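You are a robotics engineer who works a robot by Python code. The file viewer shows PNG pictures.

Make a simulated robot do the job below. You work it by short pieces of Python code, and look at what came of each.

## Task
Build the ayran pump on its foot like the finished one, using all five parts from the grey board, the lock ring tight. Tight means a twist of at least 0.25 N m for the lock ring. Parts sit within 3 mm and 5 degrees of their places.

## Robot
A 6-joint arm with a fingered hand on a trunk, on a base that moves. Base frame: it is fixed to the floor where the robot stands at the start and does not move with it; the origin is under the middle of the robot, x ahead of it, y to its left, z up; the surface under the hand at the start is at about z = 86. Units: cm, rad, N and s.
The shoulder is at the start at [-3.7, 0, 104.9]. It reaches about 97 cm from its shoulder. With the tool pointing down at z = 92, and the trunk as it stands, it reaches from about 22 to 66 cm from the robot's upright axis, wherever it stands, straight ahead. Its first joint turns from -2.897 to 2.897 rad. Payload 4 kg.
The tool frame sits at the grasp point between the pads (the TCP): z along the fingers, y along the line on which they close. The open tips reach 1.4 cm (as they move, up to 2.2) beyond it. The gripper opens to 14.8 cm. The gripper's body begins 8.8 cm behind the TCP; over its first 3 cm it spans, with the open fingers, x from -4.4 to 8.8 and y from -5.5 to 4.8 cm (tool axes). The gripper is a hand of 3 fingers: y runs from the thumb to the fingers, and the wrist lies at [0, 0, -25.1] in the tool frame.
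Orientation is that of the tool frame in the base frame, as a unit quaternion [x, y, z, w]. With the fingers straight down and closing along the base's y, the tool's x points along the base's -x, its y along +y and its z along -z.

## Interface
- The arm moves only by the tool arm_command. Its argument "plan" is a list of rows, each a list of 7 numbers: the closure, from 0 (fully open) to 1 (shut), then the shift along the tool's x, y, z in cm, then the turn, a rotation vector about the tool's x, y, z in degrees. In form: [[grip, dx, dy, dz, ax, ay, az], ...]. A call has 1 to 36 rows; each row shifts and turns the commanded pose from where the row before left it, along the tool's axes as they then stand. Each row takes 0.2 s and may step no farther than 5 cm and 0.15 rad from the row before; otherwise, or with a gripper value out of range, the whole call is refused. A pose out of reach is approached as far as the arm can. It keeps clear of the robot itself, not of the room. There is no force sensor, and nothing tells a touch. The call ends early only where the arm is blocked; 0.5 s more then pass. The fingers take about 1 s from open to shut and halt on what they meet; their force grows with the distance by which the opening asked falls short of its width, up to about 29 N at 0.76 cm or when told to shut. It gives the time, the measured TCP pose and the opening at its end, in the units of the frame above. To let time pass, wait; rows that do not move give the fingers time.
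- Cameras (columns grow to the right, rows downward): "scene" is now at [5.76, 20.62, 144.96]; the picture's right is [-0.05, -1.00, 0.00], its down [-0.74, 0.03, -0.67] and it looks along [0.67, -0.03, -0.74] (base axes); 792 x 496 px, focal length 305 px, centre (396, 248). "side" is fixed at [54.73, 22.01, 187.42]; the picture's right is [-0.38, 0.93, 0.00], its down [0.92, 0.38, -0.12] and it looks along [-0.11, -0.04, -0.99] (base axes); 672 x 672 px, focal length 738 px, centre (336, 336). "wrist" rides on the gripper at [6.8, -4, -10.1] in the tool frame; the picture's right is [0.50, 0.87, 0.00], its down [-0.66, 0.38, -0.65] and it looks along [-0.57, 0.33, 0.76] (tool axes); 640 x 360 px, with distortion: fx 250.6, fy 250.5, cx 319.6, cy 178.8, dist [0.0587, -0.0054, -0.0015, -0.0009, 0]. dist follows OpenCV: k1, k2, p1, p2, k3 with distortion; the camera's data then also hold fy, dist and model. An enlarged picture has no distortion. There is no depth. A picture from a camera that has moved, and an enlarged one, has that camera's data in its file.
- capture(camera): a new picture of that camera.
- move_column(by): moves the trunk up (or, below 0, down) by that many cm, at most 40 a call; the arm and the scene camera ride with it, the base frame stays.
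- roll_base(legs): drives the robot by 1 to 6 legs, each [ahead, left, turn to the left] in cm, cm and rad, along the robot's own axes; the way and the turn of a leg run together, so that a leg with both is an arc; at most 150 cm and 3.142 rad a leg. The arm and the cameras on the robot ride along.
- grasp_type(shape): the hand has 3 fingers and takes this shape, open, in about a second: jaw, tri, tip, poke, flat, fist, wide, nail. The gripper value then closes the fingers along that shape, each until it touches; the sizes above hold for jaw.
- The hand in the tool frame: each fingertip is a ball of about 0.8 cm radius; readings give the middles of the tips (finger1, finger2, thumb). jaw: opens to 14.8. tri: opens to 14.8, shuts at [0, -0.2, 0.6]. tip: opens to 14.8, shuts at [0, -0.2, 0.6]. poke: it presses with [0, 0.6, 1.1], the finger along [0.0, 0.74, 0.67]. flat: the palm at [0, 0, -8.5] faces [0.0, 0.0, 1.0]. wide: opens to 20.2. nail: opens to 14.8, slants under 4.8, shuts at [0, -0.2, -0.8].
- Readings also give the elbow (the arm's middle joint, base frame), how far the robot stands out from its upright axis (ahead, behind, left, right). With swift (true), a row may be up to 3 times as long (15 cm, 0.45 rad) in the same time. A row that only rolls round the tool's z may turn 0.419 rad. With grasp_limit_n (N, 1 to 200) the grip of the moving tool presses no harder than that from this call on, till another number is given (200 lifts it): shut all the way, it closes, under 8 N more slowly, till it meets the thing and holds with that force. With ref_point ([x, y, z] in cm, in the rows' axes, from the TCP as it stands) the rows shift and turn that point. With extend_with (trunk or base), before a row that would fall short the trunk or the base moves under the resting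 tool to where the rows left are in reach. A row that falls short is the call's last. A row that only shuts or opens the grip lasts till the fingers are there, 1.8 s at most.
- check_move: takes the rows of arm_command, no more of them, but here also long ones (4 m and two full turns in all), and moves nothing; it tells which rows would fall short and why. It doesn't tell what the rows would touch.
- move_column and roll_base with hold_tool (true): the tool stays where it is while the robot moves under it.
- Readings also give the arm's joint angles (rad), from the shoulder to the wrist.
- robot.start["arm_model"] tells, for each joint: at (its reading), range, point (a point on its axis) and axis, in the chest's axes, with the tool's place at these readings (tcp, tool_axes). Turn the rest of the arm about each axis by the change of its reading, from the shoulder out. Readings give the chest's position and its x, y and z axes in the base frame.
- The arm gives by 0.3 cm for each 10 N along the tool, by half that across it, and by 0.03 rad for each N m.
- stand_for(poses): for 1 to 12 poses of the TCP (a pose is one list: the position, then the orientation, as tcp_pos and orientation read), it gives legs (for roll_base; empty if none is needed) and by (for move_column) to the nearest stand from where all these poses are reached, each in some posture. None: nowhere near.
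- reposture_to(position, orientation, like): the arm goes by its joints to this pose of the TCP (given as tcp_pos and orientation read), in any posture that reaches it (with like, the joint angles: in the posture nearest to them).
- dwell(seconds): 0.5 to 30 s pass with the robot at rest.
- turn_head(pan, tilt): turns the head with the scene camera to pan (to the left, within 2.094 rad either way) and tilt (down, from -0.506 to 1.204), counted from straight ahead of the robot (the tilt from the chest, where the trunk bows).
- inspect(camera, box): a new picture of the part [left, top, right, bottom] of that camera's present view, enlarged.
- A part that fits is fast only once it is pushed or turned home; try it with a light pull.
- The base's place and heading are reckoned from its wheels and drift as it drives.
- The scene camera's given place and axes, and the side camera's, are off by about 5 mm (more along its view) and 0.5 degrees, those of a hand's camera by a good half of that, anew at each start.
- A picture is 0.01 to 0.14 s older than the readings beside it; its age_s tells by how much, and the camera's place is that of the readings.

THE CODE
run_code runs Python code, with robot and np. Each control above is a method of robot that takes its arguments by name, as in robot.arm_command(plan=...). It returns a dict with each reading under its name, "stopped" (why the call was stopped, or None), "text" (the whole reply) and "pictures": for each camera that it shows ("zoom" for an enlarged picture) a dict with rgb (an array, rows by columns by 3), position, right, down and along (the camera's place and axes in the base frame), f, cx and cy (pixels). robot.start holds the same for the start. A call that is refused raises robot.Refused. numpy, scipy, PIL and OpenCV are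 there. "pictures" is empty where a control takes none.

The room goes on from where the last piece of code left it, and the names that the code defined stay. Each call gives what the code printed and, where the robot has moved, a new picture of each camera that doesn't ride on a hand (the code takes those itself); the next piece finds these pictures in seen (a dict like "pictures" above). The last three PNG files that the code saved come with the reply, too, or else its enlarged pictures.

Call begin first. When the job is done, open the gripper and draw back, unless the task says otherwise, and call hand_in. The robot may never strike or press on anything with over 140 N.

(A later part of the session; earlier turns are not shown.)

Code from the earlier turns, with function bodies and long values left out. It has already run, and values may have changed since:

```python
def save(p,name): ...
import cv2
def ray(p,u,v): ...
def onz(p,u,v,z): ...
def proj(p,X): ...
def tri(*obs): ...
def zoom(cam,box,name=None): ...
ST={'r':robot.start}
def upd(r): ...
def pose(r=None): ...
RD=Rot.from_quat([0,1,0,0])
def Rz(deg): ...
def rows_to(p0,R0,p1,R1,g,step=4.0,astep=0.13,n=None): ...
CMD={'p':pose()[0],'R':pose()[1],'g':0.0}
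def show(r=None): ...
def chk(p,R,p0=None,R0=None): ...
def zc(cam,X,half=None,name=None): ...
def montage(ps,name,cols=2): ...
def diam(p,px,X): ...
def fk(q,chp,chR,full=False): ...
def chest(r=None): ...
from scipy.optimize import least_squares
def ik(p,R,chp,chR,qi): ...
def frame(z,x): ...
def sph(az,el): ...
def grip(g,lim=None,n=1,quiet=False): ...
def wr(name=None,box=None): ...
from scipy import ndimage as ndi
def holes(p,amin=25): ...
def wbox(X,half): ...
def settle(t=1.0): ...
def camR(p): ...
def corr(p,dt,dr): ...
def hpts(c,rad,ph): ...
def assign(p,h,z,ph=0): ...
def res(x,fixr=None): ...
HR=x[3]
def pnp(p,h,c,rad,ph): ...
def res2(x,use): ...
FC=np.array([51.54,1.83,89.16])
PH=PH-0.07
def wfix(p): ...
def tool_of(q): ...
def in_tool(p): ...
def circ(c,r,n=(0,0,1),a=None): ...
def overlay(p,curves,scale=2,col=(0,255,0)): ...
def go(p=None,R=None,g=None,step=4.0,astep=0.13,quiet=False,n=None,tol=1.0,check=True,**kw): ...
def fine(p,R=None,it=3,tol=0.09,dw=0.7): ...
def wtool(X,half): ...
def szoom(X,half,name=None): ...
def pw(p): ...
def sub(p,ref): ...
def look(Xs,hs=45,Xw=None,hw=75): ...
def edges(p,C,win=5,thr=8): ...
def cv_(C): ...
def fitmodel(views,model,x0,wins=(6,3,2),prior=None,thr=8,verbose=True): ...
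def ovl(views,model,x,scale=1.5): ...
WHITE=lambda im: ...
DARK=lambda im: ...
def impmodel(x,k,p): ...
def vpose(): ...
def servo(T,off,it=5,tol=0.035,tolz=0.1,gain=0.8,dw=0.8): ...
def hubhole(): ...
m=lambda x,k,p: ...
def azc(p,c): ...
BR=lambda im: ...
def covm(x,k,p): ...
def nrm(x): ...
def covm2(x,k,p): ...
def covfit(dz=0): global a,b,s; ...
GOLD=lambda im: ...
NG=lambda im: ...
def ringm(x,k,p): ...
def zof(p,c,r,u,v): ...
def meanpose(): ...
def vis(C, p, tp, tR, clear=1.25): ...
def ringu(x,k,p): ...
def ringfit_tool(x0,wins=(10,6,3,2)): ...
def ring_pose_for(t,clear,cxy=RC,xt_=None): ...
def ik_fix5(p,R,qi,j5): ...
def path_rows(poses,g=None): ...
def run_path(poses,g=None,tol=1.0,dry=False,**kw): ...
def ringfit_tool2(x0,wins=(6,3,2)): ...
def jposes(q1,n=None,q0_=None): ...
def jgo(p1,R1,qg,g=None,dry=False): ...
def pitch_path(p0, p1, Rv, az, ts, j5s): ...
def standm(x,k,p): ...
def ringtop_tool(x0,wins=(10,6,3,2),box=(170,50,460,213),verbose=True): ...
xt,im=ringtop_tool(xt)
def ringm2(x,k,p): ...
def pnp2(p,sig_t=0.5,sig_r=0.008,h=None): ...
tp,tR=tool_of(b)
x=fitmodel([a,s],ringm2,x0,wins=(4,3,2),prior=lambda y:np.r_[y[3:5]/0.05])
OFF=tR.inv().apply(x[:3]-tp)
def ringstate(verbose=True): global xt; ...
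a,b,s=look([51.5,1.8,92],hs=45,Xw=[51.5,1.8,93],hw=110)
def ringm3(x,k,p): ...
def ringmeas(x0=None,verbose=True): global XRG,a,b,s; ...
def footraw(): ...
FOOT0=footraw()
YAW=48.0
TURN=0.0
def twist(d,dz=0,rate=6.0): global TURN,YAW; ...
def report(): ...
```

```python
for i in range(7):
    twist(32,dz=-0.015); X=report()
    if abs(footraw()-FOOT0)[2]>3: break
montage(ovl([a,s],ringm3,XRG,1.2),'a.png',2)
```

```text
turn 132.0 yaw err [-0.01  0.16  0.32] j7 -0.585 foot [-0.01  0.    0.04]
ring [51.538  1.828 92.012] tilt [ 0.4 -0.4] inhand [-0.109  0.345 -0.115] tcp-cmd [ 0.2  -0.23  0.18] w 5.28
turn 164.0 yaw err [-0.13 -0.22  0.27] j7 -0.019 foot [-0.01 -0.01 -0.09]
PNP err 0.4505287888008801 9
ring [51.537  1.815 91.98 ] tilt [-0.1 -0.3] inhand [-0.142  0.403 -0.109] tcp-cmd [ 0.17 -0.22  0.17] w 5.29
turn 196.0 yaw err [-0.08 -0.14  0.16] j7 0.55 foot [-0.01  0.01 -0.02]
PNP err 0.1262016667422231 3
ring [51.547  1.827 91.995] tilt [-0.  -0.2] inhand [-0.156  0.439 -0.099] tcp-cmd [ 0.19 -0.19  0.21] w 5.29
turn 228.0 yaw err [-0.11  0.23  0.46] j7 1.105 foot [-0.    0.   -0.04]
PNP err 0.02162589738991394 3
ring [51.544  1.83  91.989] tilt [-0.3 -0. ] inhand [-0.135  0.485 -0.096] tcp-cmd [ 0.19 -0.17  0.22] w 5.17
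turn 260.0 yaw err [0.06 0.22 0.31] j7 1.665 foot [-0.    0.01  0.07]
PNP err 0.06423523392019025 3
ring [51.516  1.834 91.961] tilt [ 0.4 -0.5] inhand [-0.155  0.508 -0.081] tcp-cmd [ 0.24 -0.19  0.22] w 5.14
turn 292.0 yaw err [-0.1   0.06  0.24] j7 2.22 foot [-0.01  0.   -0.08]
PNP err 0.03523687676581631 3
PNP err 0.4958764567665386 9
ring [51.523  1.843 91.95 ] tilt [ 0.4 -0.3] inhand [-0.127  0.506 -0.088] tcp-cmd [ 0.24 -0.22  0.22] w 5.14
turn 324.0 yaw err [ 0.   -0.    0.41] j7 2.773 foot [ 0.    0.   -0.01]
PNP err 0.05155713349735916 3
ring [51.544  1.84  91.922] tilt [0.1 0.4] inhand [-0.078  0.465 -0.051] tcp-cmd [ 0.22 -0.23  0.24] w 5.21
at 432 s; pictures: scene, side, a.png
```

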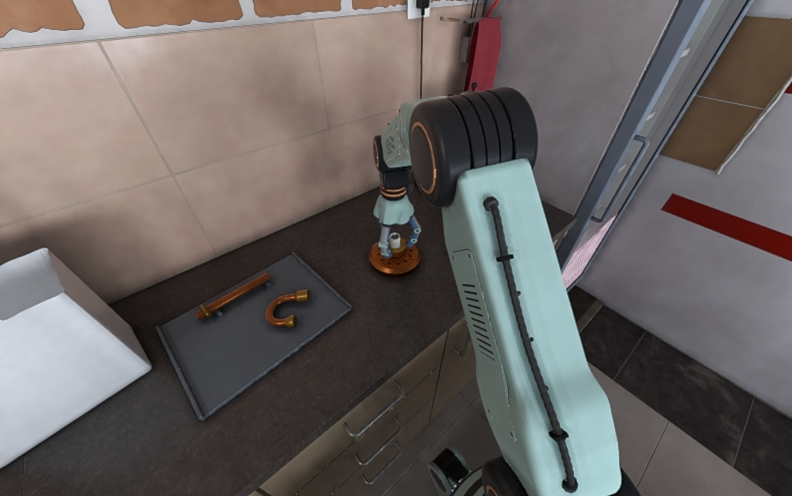

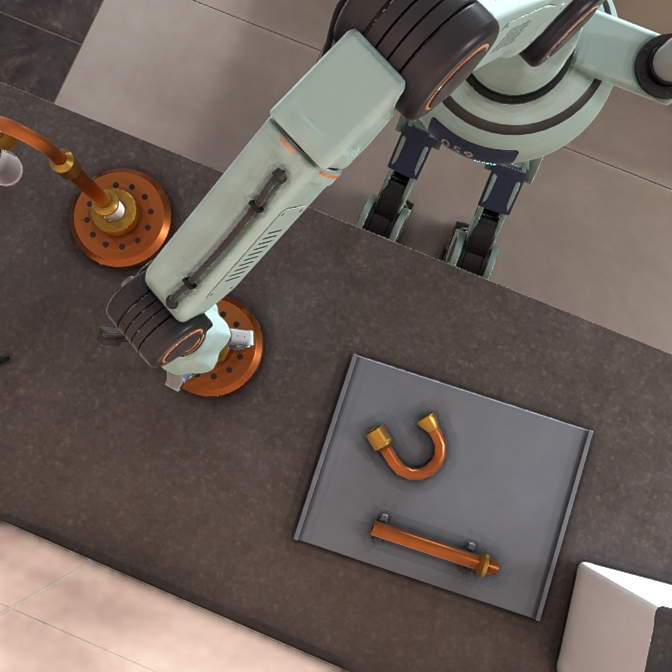

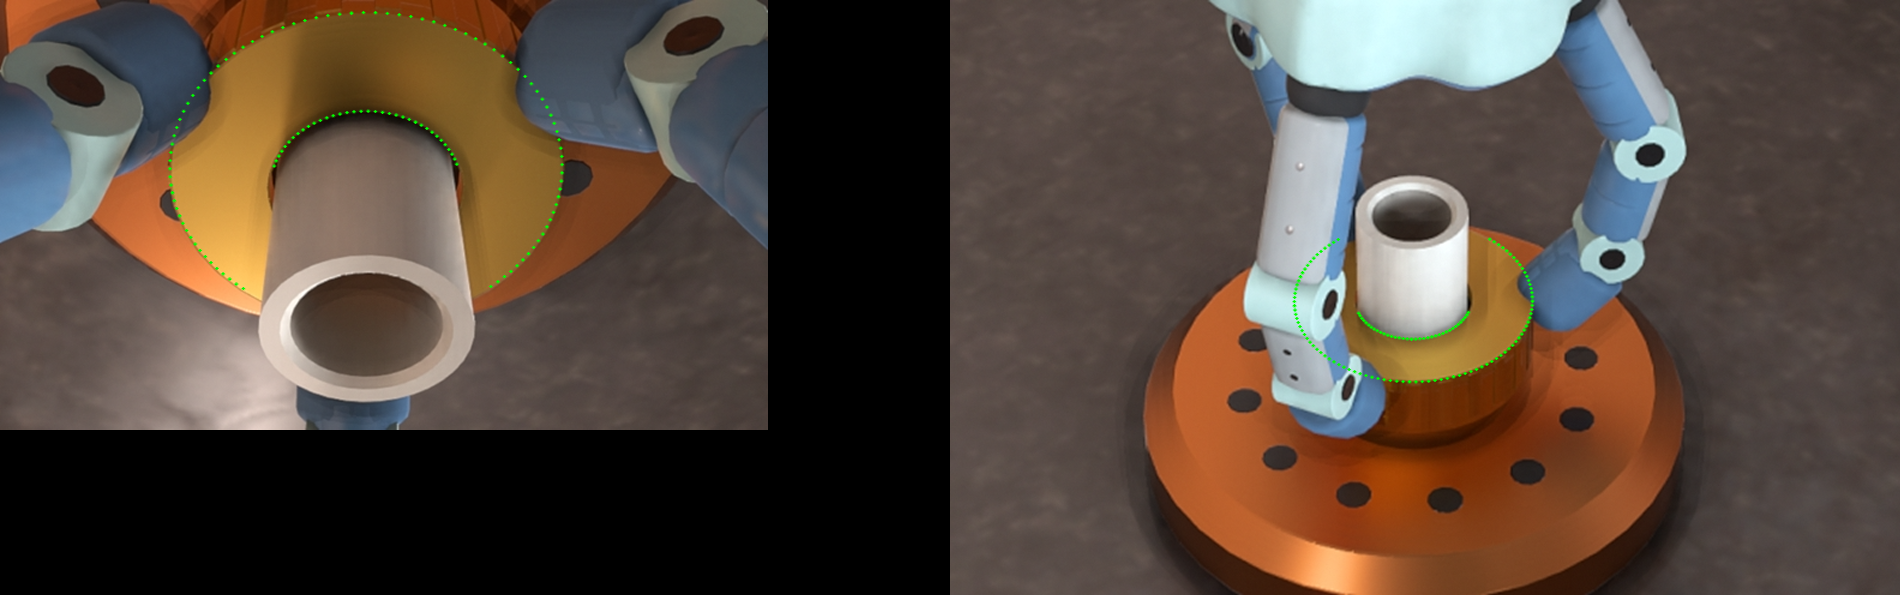

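```python
def rewind():
    global TURN
    t=TURN; grip(0.48,quiet=True)
    d=48-YAW
    while d>1e-6:
        k=min(d,200); twist(-k,rate=7.5); d-=k
    TURN=t; settle(0.6)
rewind(); X=ringmeas(np.r_[FC[:2],91.92,0,0])
tp,tR=tool_of(b); e=X[:3]-(tp+tR.apply([*OFF[:2],-0.2])); print(e)
go(CMD['p']+e,quiet=True,check=False); settle(0.6); X=ringmeas(X)
grip(1.0,lim=20); X=report()
for i in range(8):
    twist(40,dz=-0.022); X=report()
    if abs(footraw()-FOOT0)[2]>3: break
montage(ovl([a,s],ringm3,XRG,1.2),'a.png',2)
```

```text
ring [51.542  1.829 91.916] tilt [0.1 0.8] inhand [ 0.024  0.372 -0.115] tcp-cmd [ 0.21 -0.14  0.17] w 7.74
[-0.054 -0.106 -0.085]
ring [51.543  1.831 91.913] tilt [0.2 0.6] inhand [-0.076  0.373 -0.213] tcp-cmd [ 0.2  -0.11  0.16] w 7.74
g 1.0 w 5.34 [[2.99, 1.8, 0.67], [-3.19, 1.93, 0.55], [-0.04, -3.04, 0.47]] None
turn 324.0 yaw err [ 0.3  -0.12  0.41] j7 -2.897 foot [-0.01  0.01  0.04]
ring [51.53   1.834 91.932] tilt [0.3 0.2] inhand [-0.138  0.369 -0.256] tcp-cmd [ 0.14 -0.15  0.13] w 5.34
turn 364.0 yaw err [0.   0.   0.49] j7 -2.199 foot [-0.01  0.01 -0.02]
ring [51.554  1.83  91.892] tilt [0.2 0.1] inhand [-0.111  0.407 -0.21 ] tcp-cmd [ 0.2  -0.15  0.16] w 5.33
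turn 404.0 yaw err [ 0.08 -0.14  0.68] j7 -1.508 foot [-0.01  0.01 -0.02]
PNP err 0.062183424648727996 3
ring [51.558  1.831 91.876] tilt [0.1 0.1] inhand [-0.058  0.453 -0.182] tcp-cmd [ 0.23 -0.21  0.19] w 5.28
turn 444.0 yaw err [ 0.25 -0.04  0.3 ] j7 -0.799 foot [-0.01  0.01  0.03]
ring [51.547  1.84  91.851] tilt [ 0.5 -0.1] inhand [-0.079  0.392 -0.201] tcp-cmd [ 0.22 -0.15  0.17] w 5.29
turn 484.0 yaw err [-0.09 -0.06  0.49] j7 -0.096 foot [-0.    0.01 -0.01]
ring [51.534  1.826 91.823] tilt [-0.3 -0.3] inhand [-0.11   0.361 -0.194] tcp-cmd [ 0.24 -0.15  0.17] w 5.28
turn 524.0 yaw err [0.22 0.06 0.85] j7 0.6 foot [-0.    0.02 -0.01]
PNP err 0.13596479928935068 3
ring [51.544  1.829 91.824] tilt [-0.1 -0.2] inhand [-0.132  0.387 -0.165] tcp-cmd [ 0.24 -0.14  0.23] w 5.29
turn 564.0 yaw err [ 0.23 -0.02  0.64] j7 1.302 foot [ 0.01  0.01 -0.  ]
ring [51.549  1.821 91.789] tilt [-0.2 -0.2] inhand [-0.156  0.381 -0.149] tcp-cmd [ 0.27 -0.18  0.23] w 5.29
turn 604.0 yaw err [ 0.26 -0.25  0.56] j7 1.997 foot [ 0.    0.01 -0.02]
ring [51.539  1.845 91.768] tilt [-0.4 -0.5] inhand [-0.161  0.417 -0.137] tcp-cmd [ 0.26 -0.17  0.24] w 5.23
turn 644.0 yaw err [-0.01 -0.32  1.03] j7 2.688 foot [ 0.    0.01 -0.05]
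PNP err 0.05944831701579761 3
ring [51.536  1.846 91.753] tilt [0.3 0.3] inhand [-0.17   0.493 -0.082] tcp-cmd [ 0.29 -0.2   0.31] w 5.27
at 467 s; pictures: scene, side, a.png
```

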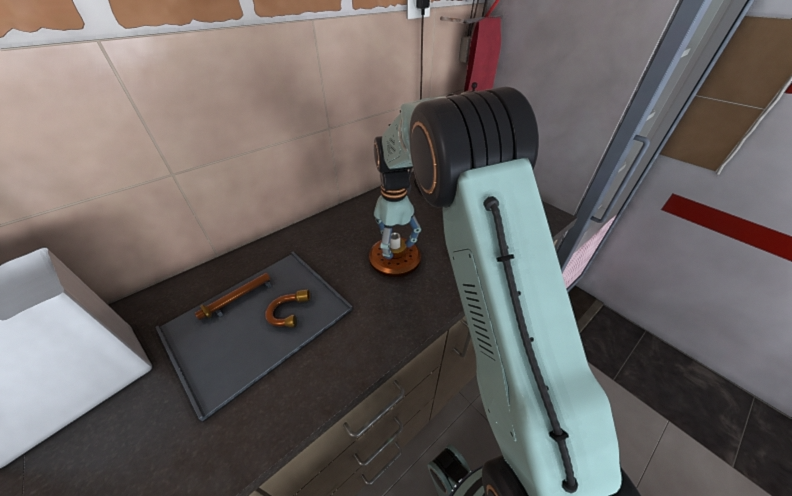

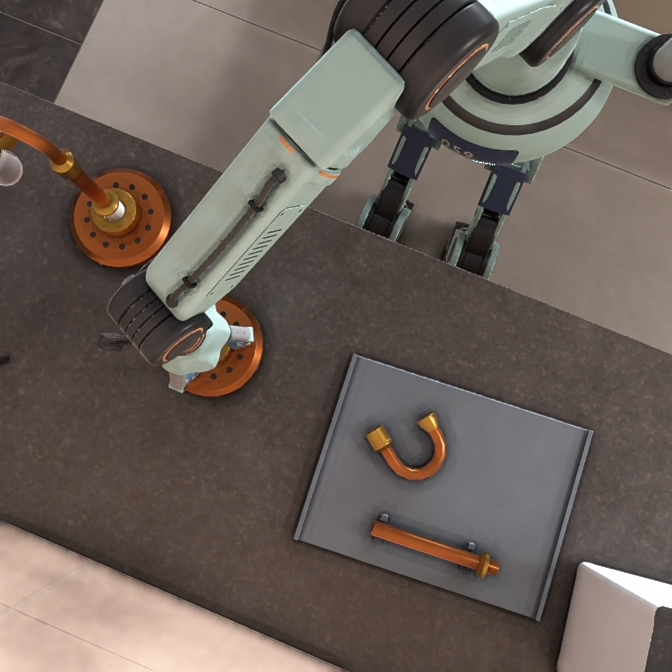

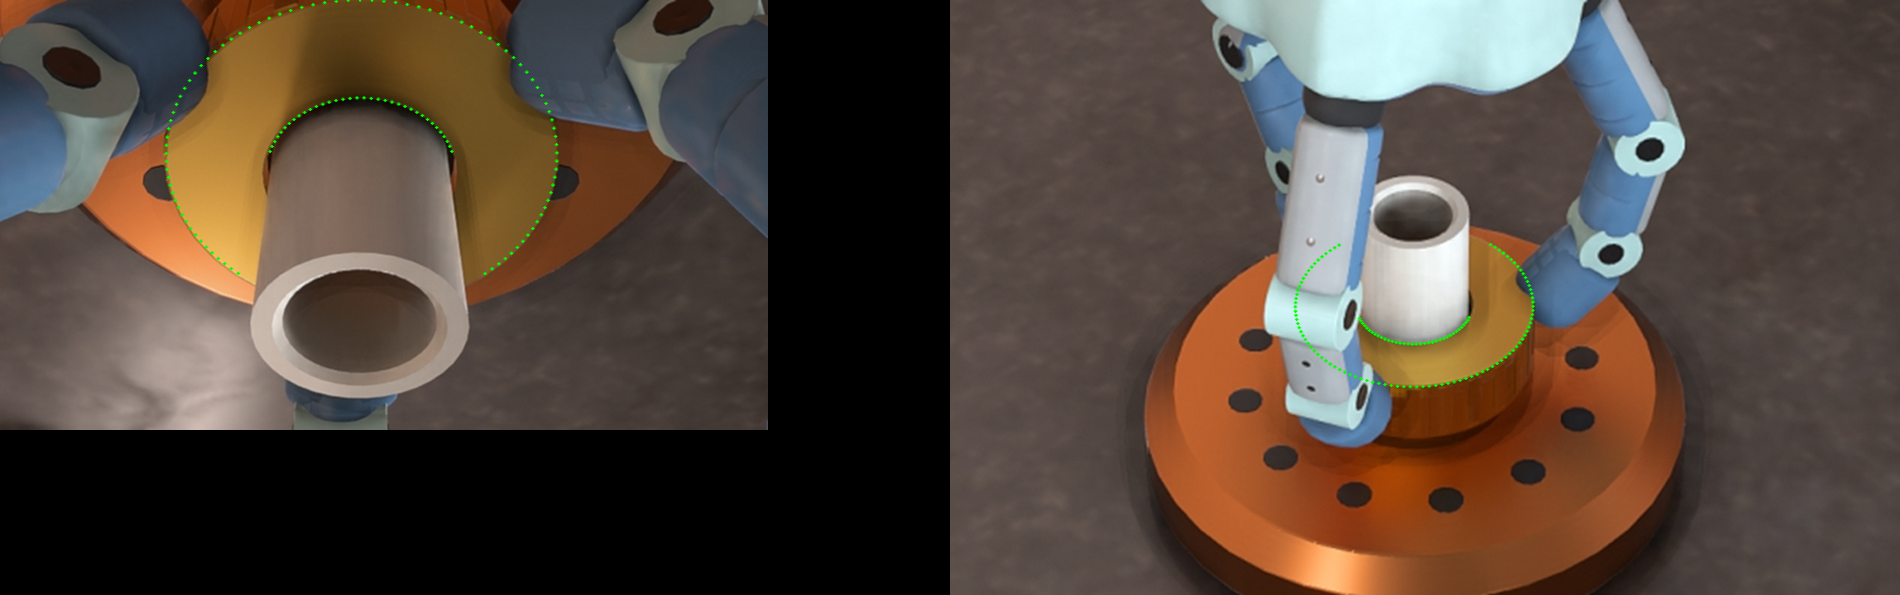

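```python
rewind(); X=ringmeas(np.r_[FC[:2],91.75,0,0])
tp,tR=tool_of(b); e=X[:3]-(tp+tR.apply([*OFF[:2],-0.3])); print(e)
go(CMD['p']+e,quiet=True,check=False); settle(0.6); X=ringmeas(X)
def strip(az0,span=110):
    bb=pw(wr(box=wbox(FC,170))); c=np.r_[FC[:2],XRG[2]]; az=azc(bb,c)
    q=sub(wr(box=wbox(c+3*sph(az,0)+[0,0,-0.8],75)),bb)
    A=az0+np.arange(-span/2,span/2,0.125); Zs=np.linspace(0.15,-1.8,70)
    P=np.stack([np.c_[c[0]+2.99*np.cos(np.radians(A)),c[1]+2.99*np.sin(np.radians(A)),np.full(len(A),c[2]+z)] for z in Zs])
    uv=proj(q,P.reshape(-1,3)).reshape(len(Zs),len(A),2).astype(np.float32)-.5
    im=cv2.remap(np.asarray(q['rgb']),uv[...,0],uv[...,1],cv2.INTER_CUBIC)
    yaw=np.degrees((tool_of(bb)[1]*(Rz(YAW)*RD).inv()).as_rotvec()[2])
    return np.clip(im.astype(float)*1.8,0,255).astype(np.uint8),yaw
S=[];az0=245
im,y=strip(az0); S.append(im); print('free yaw lag',y)
grip(1.0,lim=20); settle(0.5); im,y=strip(az0); S.append(im); print('closed',y)
for i in range(6):
    twist(5,rate=2.5); settle(0.6); im,y=strip(az0); S.append(im)
    print(TURN,'lag',round(y,2),'read',np.degrees((pose()[1]*CMD['R'].inv()).as_rotvec())[2].round(2),'foot',(footraw()-FOOT0).round(2),ST['r']['fingertips'])
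    if abs(footraw()-FOOT0)[2]>3: break
X=ringmeas(X)
montage(S,'a.png',1)
```

```text
ring [51.547  1.826 91.741] tilt [0.  0.7] inhand [0.043 0.513 0.05 ] tcp-cmd [ 0.39 -0.12  0.43] w 7.81
[-0.171 -0.029 -0.35 ]
ring [51.544  1.829 91.743] tilt [0.1 0.7] inhand [-0.191  0.428 -0.313] tcp-cmd [ 0.34 -0.21  0.42] w 7.81
free yaw lag 0.5862549265668735
g 1.0 w 5.45 [[3.13, 1.64, 0.55], [-3.41, 1.95, 0.49], [0.02, -2.99, 0.44]] None
closed 1.0656319455241723
649.0 lag 1.19 read 1.05 foot [-0.01 -0.01 -0.2 ] [[3.09, 1.73, 0.44], [-3.41, 1.95, 0.49], [0.02, -2.99, 0.44]]
654.0 lag 1.12 read 1.15 foot [-0.01  0.01 -0.1 ] [[3.09, 1.73, 0.44], [-3.41, 1.95, 0.49], [0.02, -2.99, 0.44]]
PNP err 0.09471426264134447 3
659.0 lag 1.24 read 1.19 foot [-0.    0.01 -0.06] [[3.08, 1.68, 0.43], [-3.41, 1.75, 0.58], [0.02, -2.99, 0.44]]
PNP err 0.061180292086989274 3
664.0 lag 0.86 read 0.71 foot [ 0.01  0.01 -0.02] [[3.08, 1.68, 0.43], [-3.41, 1.75, 0.58], [0.02, -2.99, 0.44]]
PNP err 0.06440441745197964 3
669.0 lag 1.02 read 0.79 foot [ 0.01  0.01 -0.01] [[3.08, 1.68, 0.43], [-3.32, 1.86, 0.41], [0.02, -2.99, 0.44]]
674.0 lag 1.12 read 1.11 foot [-0.01  0.01  0.01] [[3.04, 1.7, 0.48], [-3.32, 1.86, 0.41], [0.02, -2.99, 0.44]]
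ring [51.541  1.838 91.731] tilt [0.2 0.4] inhand [-0.197  0.494 -0.337] tcp-cmd [ 0.31 -0.23  0.38] w 5.36
at 493 s; pictures: scene, side, a.png
```

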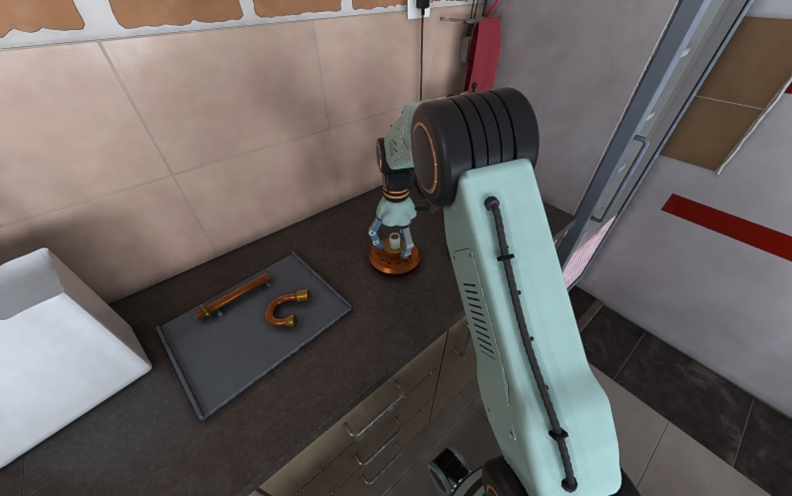

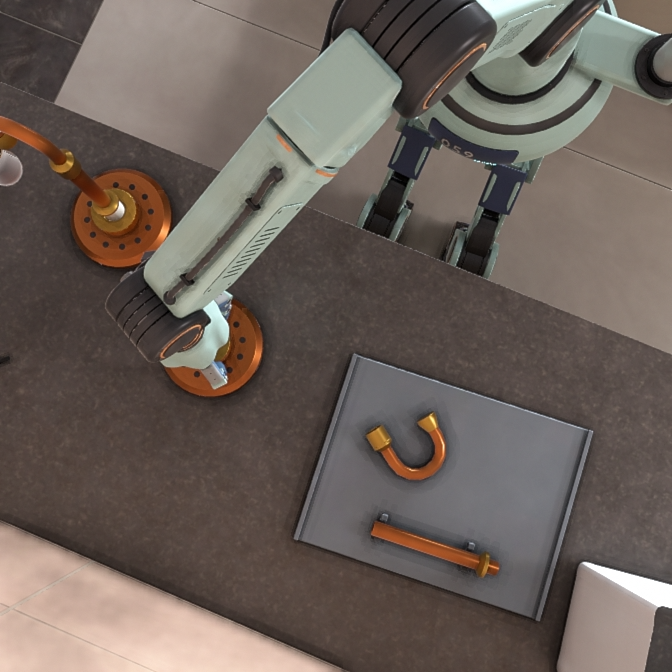

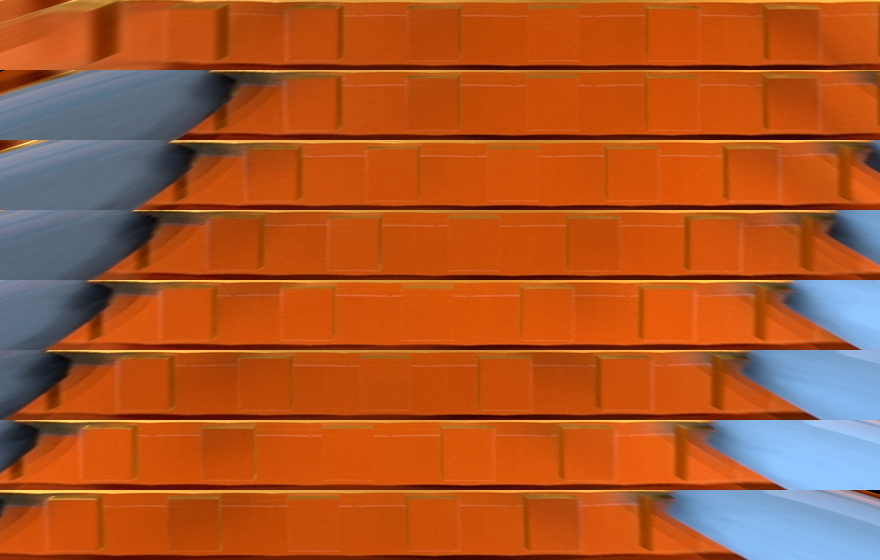

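```python
def phase(im,az0,span=110):
    g=im[22:60].astype(float).mean(0); g=np.log(g[:,0]+g[:,1]+5); d=np.abs(ndi.gaussian_filter1d(g,1.5,order=1))
    A=az0+np.arange(-span/2,span/2,0.125); m=np.abs(A-az0)<30
    d=np.minimum(d,np.percentile(d[m],97))
    best=max(np.arange(0,15,0.125),key=lambda ph:sum(np.interp(ph+15*k+o,A,d*m) for k in range(-30,40) for o in(-3.3,3.3)))
    return best
def camaz(): return 210+YAW
def step(d,log):
    twist(d,rate=2.0); settle(0.6); im,y=strip(camaz()); ph=phase(im,camaz()); log.append(im)
    f=footraw()-FOOT0; print(TURN,'knurl rel hand',round((ph-YAW)%15,2),'abs',ph,'lag',round(y,2),'read',np.degrees((pose()[1]*CMD['R'].inv()).as_rotvec())[2].round(2),'foot',f.round(2),'w',ST['r']['width'])
    return (ph-YAW)%15,f
S=[];im,y=strip(camaz()); S.append(im); r0=(phase(im,camaz())-YAW)%15; print(r0)
for i in range(14):
    r1,f=step(6,S)
    if abs((r1-r0+7.5)%15-7.5)>2.5 or abs(f[2])>1.5: break
X=ringmeas(X)
montage(S,'a.png',1)
```

```text
1.375
680.0 knurl rel hand 0.62 abs 12.625 lag 1.01 read 0.86 foot [0.   0.01 0.02] w 5.3
686.0 knurl rel hand 1.0 abs 7.0 lag 0.77 read 0.77 foot [ 0.    0.   -0.04] w 5.31
PNP err 0.06142025907116735 3
692.0 knurl rel hand 0.88 abs 0.875 lag 0.83 read 0.8 foot [ 0.01  0.01 -0.05] w 5.3
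PNP err 0.08502046782880757 3
698.0 knurl rel hand 2.38 abs 11.375 lag 1.22 read 1.07 foot [ 0.    0.   -0.03] w 5.28
704.0 knurl rel hand 1.75 abs 4.75 lag 0.97 read 0.86 foot [ 0.    0.   -0.03] w 5.28
710.0 knurl rel hand 2.0 abs 14.0 lag 0.88 read 0.64 foot [ 0.01  0.   -0.04] w 5.23
716.0 knurl rel hand 1.75 abs 7.75 lag 0.86 read 0.93 foot [ 0.01  0.01 -0.05] w 5.26
PNP err 0.04814610528837606 3
722.0 knurl rel hand 1.12 abs 1.125 lag 0.83 read 0.82 foot [ 0.01  0.01 -0.05] w 5.3
PNP err 0.11010387538094339 3
728.0 knurl rel hand 2.0 abs 11.0 lag 0.96 read 0.98 foot [ 0.01  0.01 -0.1 ] w 5.32
734.0 knurl rel hand 1.88 abs 4.875 lag 1.04 read 1.04 foot [ 0.01  0.01 -0.09] w 5.31
740.0 knurl rel hand 3.0 abs 0.0 lag 1.41 read 1.23 foot [ 0.01  0.   -0.08] w 5.34
746.0 knurl rel hand 4.5 abs 10.5 lag 0.88 read 0.87 foot [ 0.02  0.01 -0.08] w 5.31
ring [51.553  1.825 91.688] tilt [0.3 0. ] inhand [-0.079  0.583 -0.307] tcp-cmd [ 0.25 -0.25  0.36] w 5.31
at 511 s; pictures: scene, side, a.png
```

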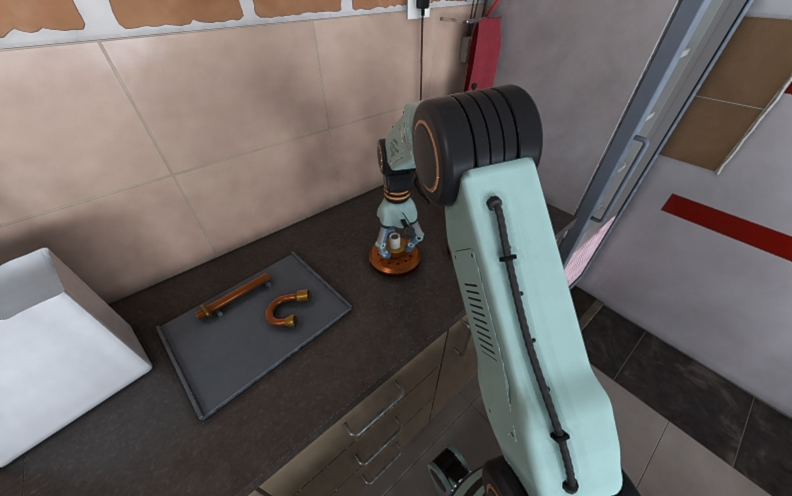

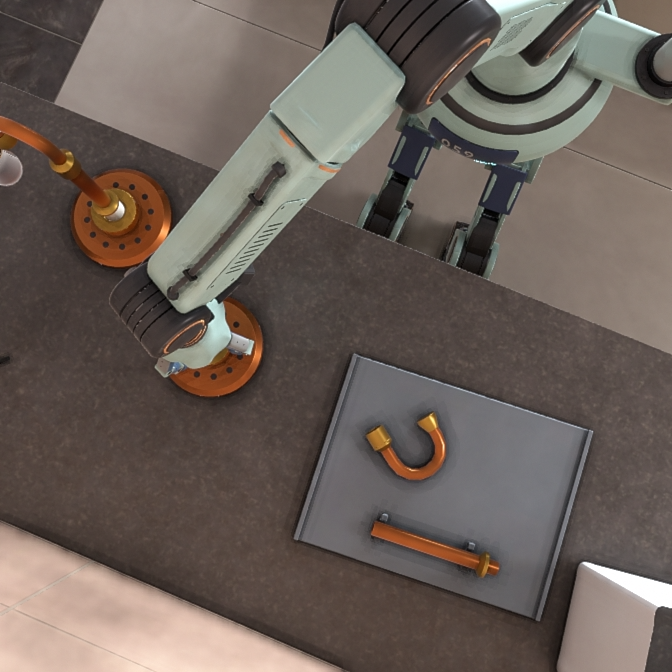

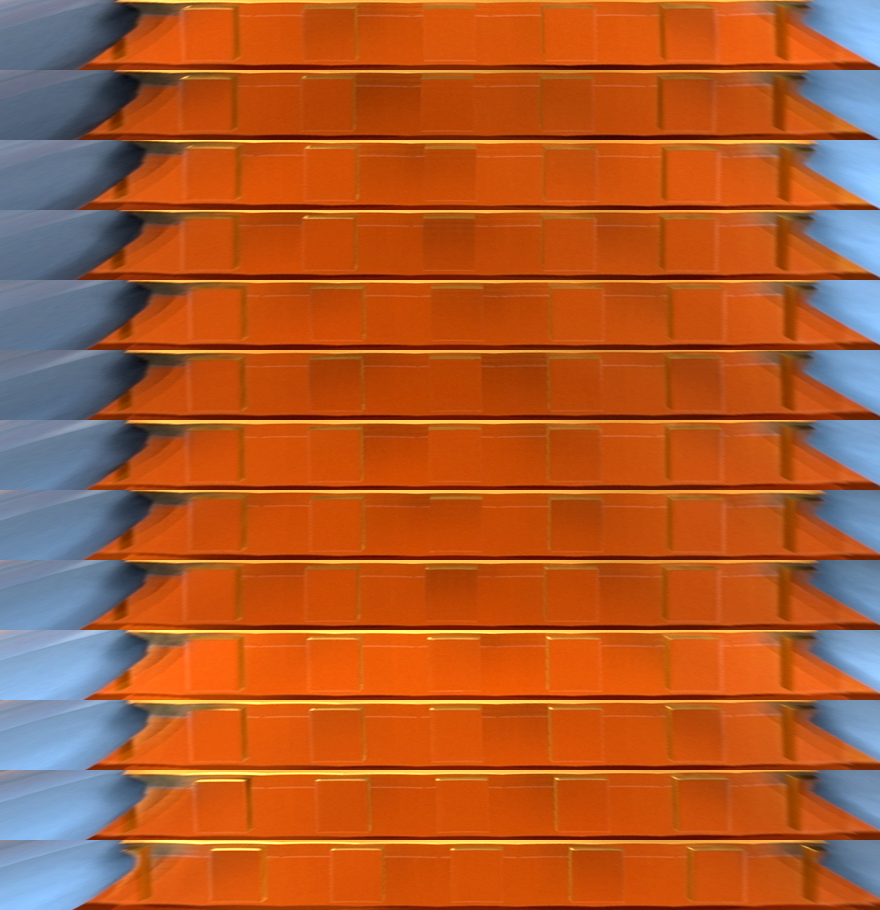

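```python
S=[]
for i in range(6):
    r1,f=step(5,S); print('    ',ST['r']['fingertips'])
    if abs(f[2])>2: break
X=ringmeas(X)
montage(S,'a.png',1); montage([a,s],'b.png',2)
```

```text
PNP err 0.05309953929299955 3
751.0 knurl rel hand 4.75 abs 5.75 lag 1.13 read 1.1 foot [ 0.01  0.   -0.06] w 5.3
     [[3.1, 1.79, 0.6], [-3.26, 1.86, 0.51], [-0.02, -2.9, 0.45]]
PNP err 0.045657094966030695 3
756.0 knurl rel hand 5.25 abs 1.25 lag 1.21 read 1.07 foot [ 0.02 -0.   -0.1 ] w 5.29
     [[3.1, 1.79, 0.6], [-3.26, 1.86, 0.51], [-0.02, -2.9, 0.45]]
761.0 knurl rel hand 6.0 abs 12.0 lag 1.1 read 1.17 foot [ 0.03 -0.01 -0.11] w 5.31
     [[3.1, 1.74, 0.49], [-3.26, 1.86, 0.51], [-0.02, -2.9, 0.45]]
766.0 knurl rel hand 7.12 abs 8.125 lag 1.7 read 1.57 foot [ 0.02  0.   -0.08] w 5.25
     [[3.1, 1.74, 0.49], [-3.18, 1.76, 0.44], [0.05, -3.0, 0.51]]
771.0 knurl rel hand 10.75 abs 6.75 lag 1.57 read 1.34 foot [ 0.02  0.   -0.06] w 5.29
     [[3.2, 1.74, 0.48], [-3.23, 1.68, 0.44], [-0.01, -2.92, 0.51]]
776.0 knurl rel hand 13.62 abs 4.625 lag 1.71 read 1.54 foot [ 0.03  0.01 -0.04] w 5.32
     [[3.18, 1.61, 0.51], [-3.21, 1.8, 0.56], [-0.01, -2.92, 0.51]]
ring [51.54   1.822 91.675] tilt [ 0.2 -0.4] inhand [-0.     0.474 -0.252] tcp-cmd [ 0.31 -0.24  0.41] w 5.32
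at 520 s; pictures: scene, side, a.png, b.png
```

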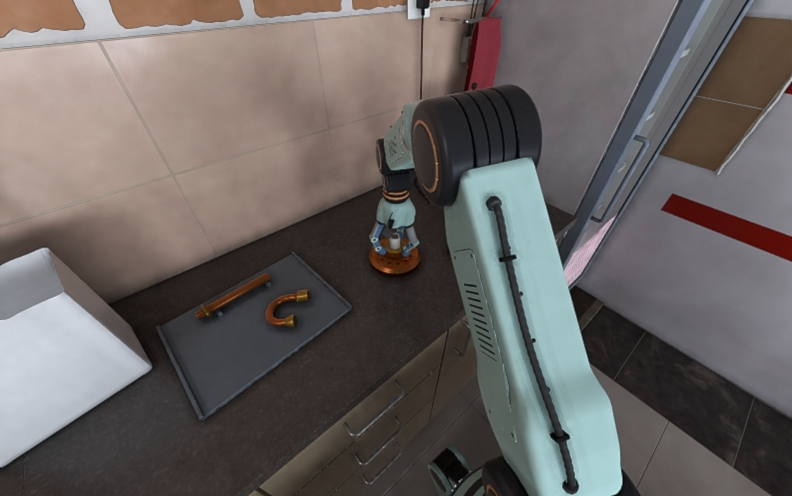

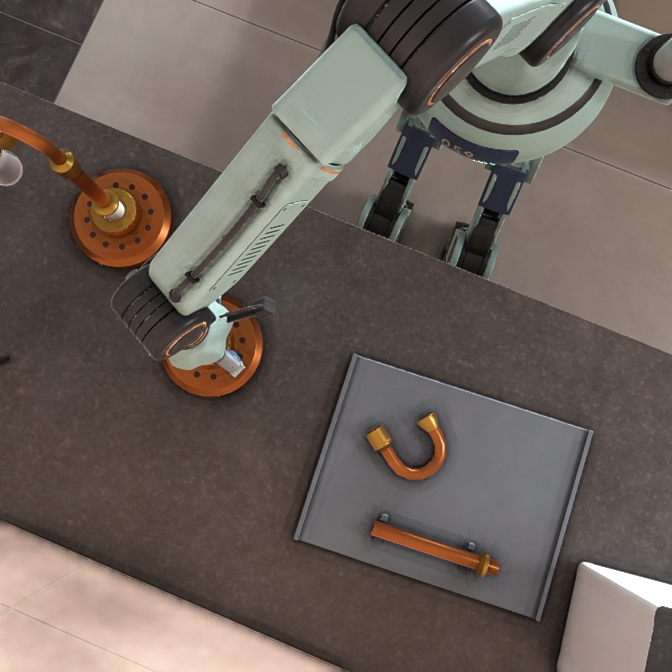

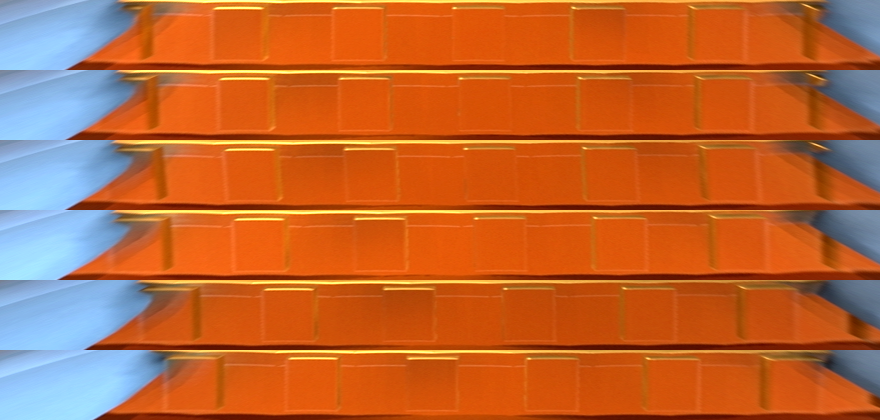

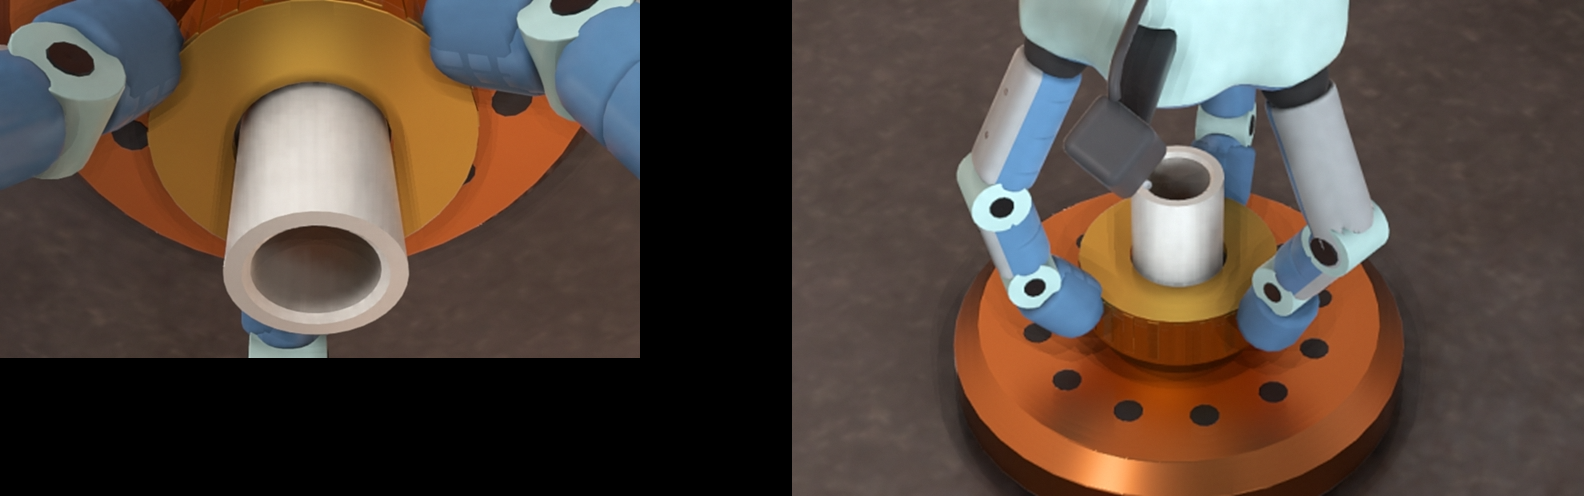

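```python
grip(1.0,lim=200); settle(0.5)
S=[]
for i in range(5):
    r1,f=step(5,S)
    if abs(f[2])>2: break
q7a=ST['r']['joint angles'][6]; ya=np.degrees((vpose()[1]*CMD['R'].inv()).as_rotvec())[2]
X=ringmeas(X)
grip(0.48); settle(1.0)
q7b=ST['r']['joint angles'][6]; yb=np.degrees((vpose()[1]*CMD['R'].inv()).as_rotvec())[2]
im,y=strip(camaz()); S.append(im); print('knurl after release',phase(im,camaz()))
print('j7',q7a,q7b,'yaw',ya,yb,'torque est',np.radians(ya-yb)/0.03)
montage(S,'a.png',1)
```

```text
g 1.0 w 5.25 [[2.98, 1.56, 0.48], [-3.18, 1.68, 0.52], [-0.01, -2.92, 0.51]] None
PNP err 0.05788893530983364 3
781.0 knurl rel hand 13.88 abs 14.875 lag 1.76 read 1.59 foot [ 0.04 -0.   -0.1 ] w 5.29
PNP err 0.03831320167888933 3
786.0 knurl rel hand 0.38 abs 11.375 lag 2.29 read 1.73 foot [ 0.07 -0.   -0.44] w 5.3
791.0 knurl rel hand 1.5 abs 7.5 lag 2.13 read 1.94 foot [ 0.08 -0.01 -0.61] w 5.28
796.0 knurl rel hand 3.5 abs 4.5 lag 3.69 read 2.07 foot [ 0.13 -0.05 -1.64] w 5.35
PNP err 0.2732937529236487 3
801.0 knurl rel hand 12.0 abs 8.0 lag 6.03 read 1.91 foot [ 0.22 -0.17 -4.7 ] w 5.29
PNP err 0.2770762715278954 3
PNP err 0.2698668165487888 3
ring [51.64   1.79  91.524] tilt [2.7 0.6] inhand [-0.09   0.57  -0.225] tcp-cmd [ 0.28 -0.16  0.31] w 5.29
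g 0.48 w 7.68 [[4.05, 2.39, 0.59], [-4.03, 2.27, 0.5], [0.0, -4.61, 0.62]] None
PNP err 0.32412696808369756 3
PNP err 0.3197939490489768 3
knurl after release 1.75
j7 -0.176 -0.154 yaw 6.026273350420594 4.502498375851169 torque est 0.8864963455243109
at 533 s; pictures: scene, side, a.png
```

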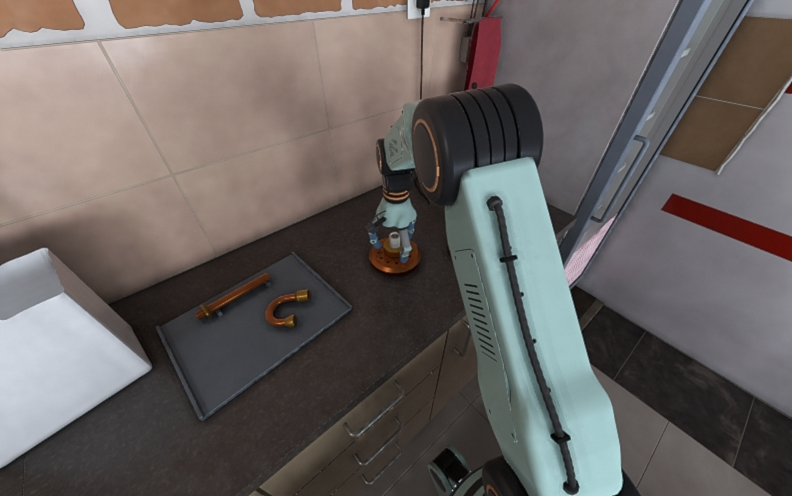

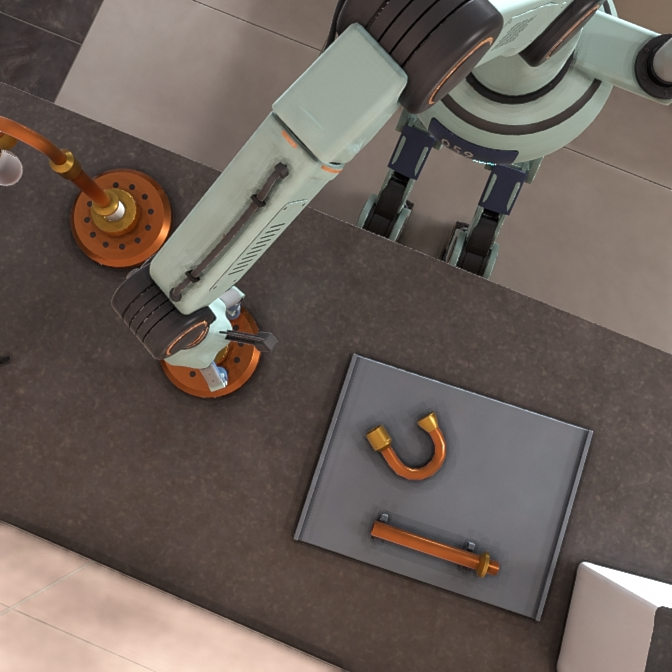

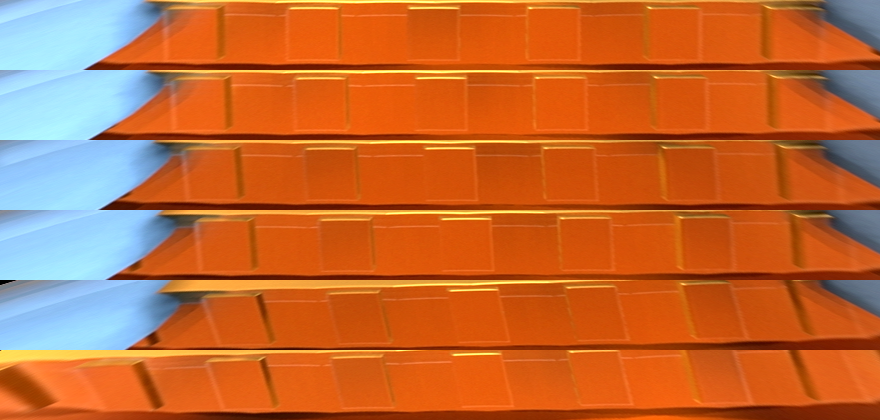

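```python
go(CMD['p']+[0,0,6.5],g=0.3,step=1.5); settle(0.8)
CMD['p'],CMD['R']=pose()
est=[];VW=[]
for yaw in [-109,-50,0,45]:
    go([51.75,1.65,98.5],Rz(yaw)*RD,quiet=True); settle(1.0)
    p=wfix(wr(box=wbox(FC,150))); h=holes(p); a_=assign(p,h,FC[2],PH-4.7)
    s_=least_squares(lambda y:(proj(p,hpts(y[:3],HR,y[3])[a_])-h[:,:2]-.5).ravel(),[*FC,PH-4.7],loss='soft_l1'); print(len(h),s_.x,np.abs(s_.fun).max().round(2), pose()[0]-tool_of(p)[0]); est.append(s_.x); VW.append(p)
est=np.mean(est,0); print(est)
FC=np.array([est[0],est[1],89.16]); PH=est[3]
VW=[pnp2(p,0.12,0.003) for p in VW]
def asm(x,k,p):
    c=np.r_[x[:2],x[2]]; az=azc(p,c); nk=np.r_[x[3:5],x[5]]
    return [(circ(c,2.965,a=az+np.arange(-130,131,3)),GOLD),(circ(c,1.448,a=az+np.arange(-70,71,4)),NG),circ(nk,1.369),circ(nk-[0,0,0.12],0.973)]
x=fitmodel(VW,asm,[*FC[:2],91.67,*FC[:2],94.78],wins=(4,3,2)); NECK=x[3:6].copy()
montage(ovl(VW,asm,x,1.3),'a.png')
```

```text
t 534.9 p [51.23  1.75 97.83] err [ 0.416 -0.413  0.313] Rerr(base,deg) [-0.19 -0.13  0.45] w 10.3 stop None q [0.438, 0.428, 0.0, 1.408, 0.08, 1.141, -0.148]
9 [51.705  1.681 89.164 -5.342] 1.21 [-0.017 -0.132 -0.149]
9 [51.8    1.726 89.078 -5.442] 1.24 [-0.095 -0.147 -0.054]
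9 [51.71   1.709 89.093 -5.413] 0.18 [-0.003 -0.14  -0.092]
9 [51.714  1.719 89.083 -5.358] 0.89 [-0.    -0.026  0.072]
[51.732  1.709 89.105 -5.389]
fit [51.732  1.714 91.691 51.752  1.744 94.794] n [[18, 36, 86, 90], [23, 36, 90, 90], [22, 36, 88, 90], [16, 36, 89, 90]] med 0.25 inl 0.99
at 546 s; pictures: scene, side, a.png
```

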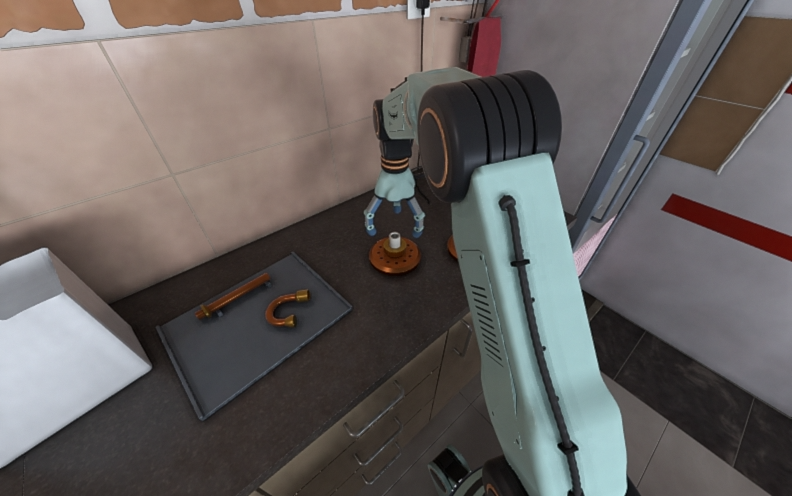

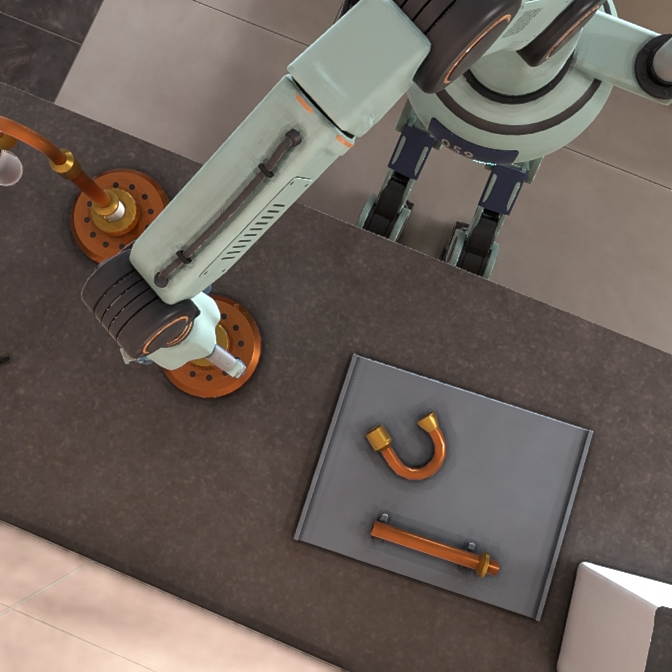

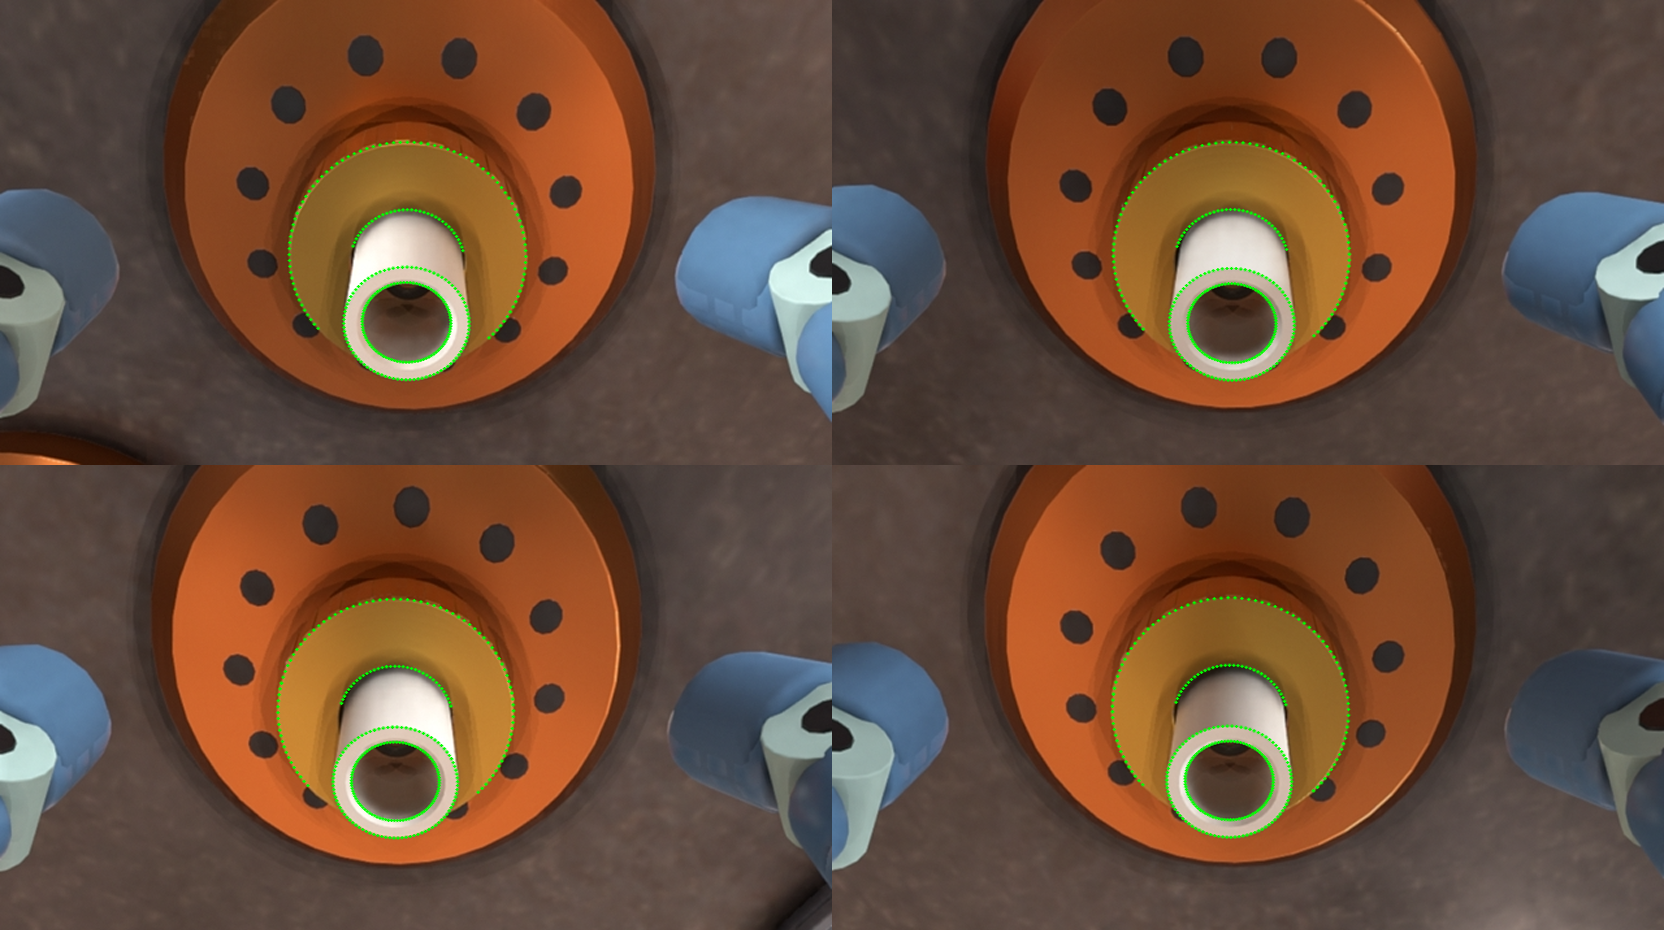

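```python
go([51.7,1.7,103],quiet=True); upd(robot.turn_head(pan=-0.2,tilt=0.85))
go([58,34,101],Rz(20)*RD,quiet=True)
RW=[]
for p,yaw in [([61,38,100],-25),([66,40,100],-30),([62,40,99.5],10)]:
    go(p,Rz(yaw)*RD,g=0.0,quiet=True); settle(); RW.append(wfix(wr(box=wbox([64.8,39.7,89.2],175))))
sdR=None
def tube_lines(A,B,r,p,t0=0,t1=1,n=30):
    A=np.array(A);B=np.array(B);d=(B-A)/np.linalg.norm(B-A); v=p['position']-A; v=v-d*(v@d); D=np.linalg.norm(v); v/=D; w=np.cross(d,v)
    ca=r/D; sa=np.sqrt(1-ca*ca); T=np.linspace(t0,t1,n)[:,None]; L=A+(B-A)*T
    return [L+r*(ca*v+sa*w),(L+r*(ca*v-sa*w))[::-1]]
def risw(x,k,p):
    A=x[:3]+x[7+3*k:10+3*k];B=x[3:6]+x[7+3*k:10+3*k]
    return tube_lines(A,B,x[6],p,0.2,0.97)
x0=np.r_[64.3,48.2,89.1,65.6,31.3,89.1,0.9,np.zeros(9)]
montage(ovl(RW,risw,x0,1.4),'a.png',2)
```

```text
at 557 s; pictures: scene, side, a.png
```

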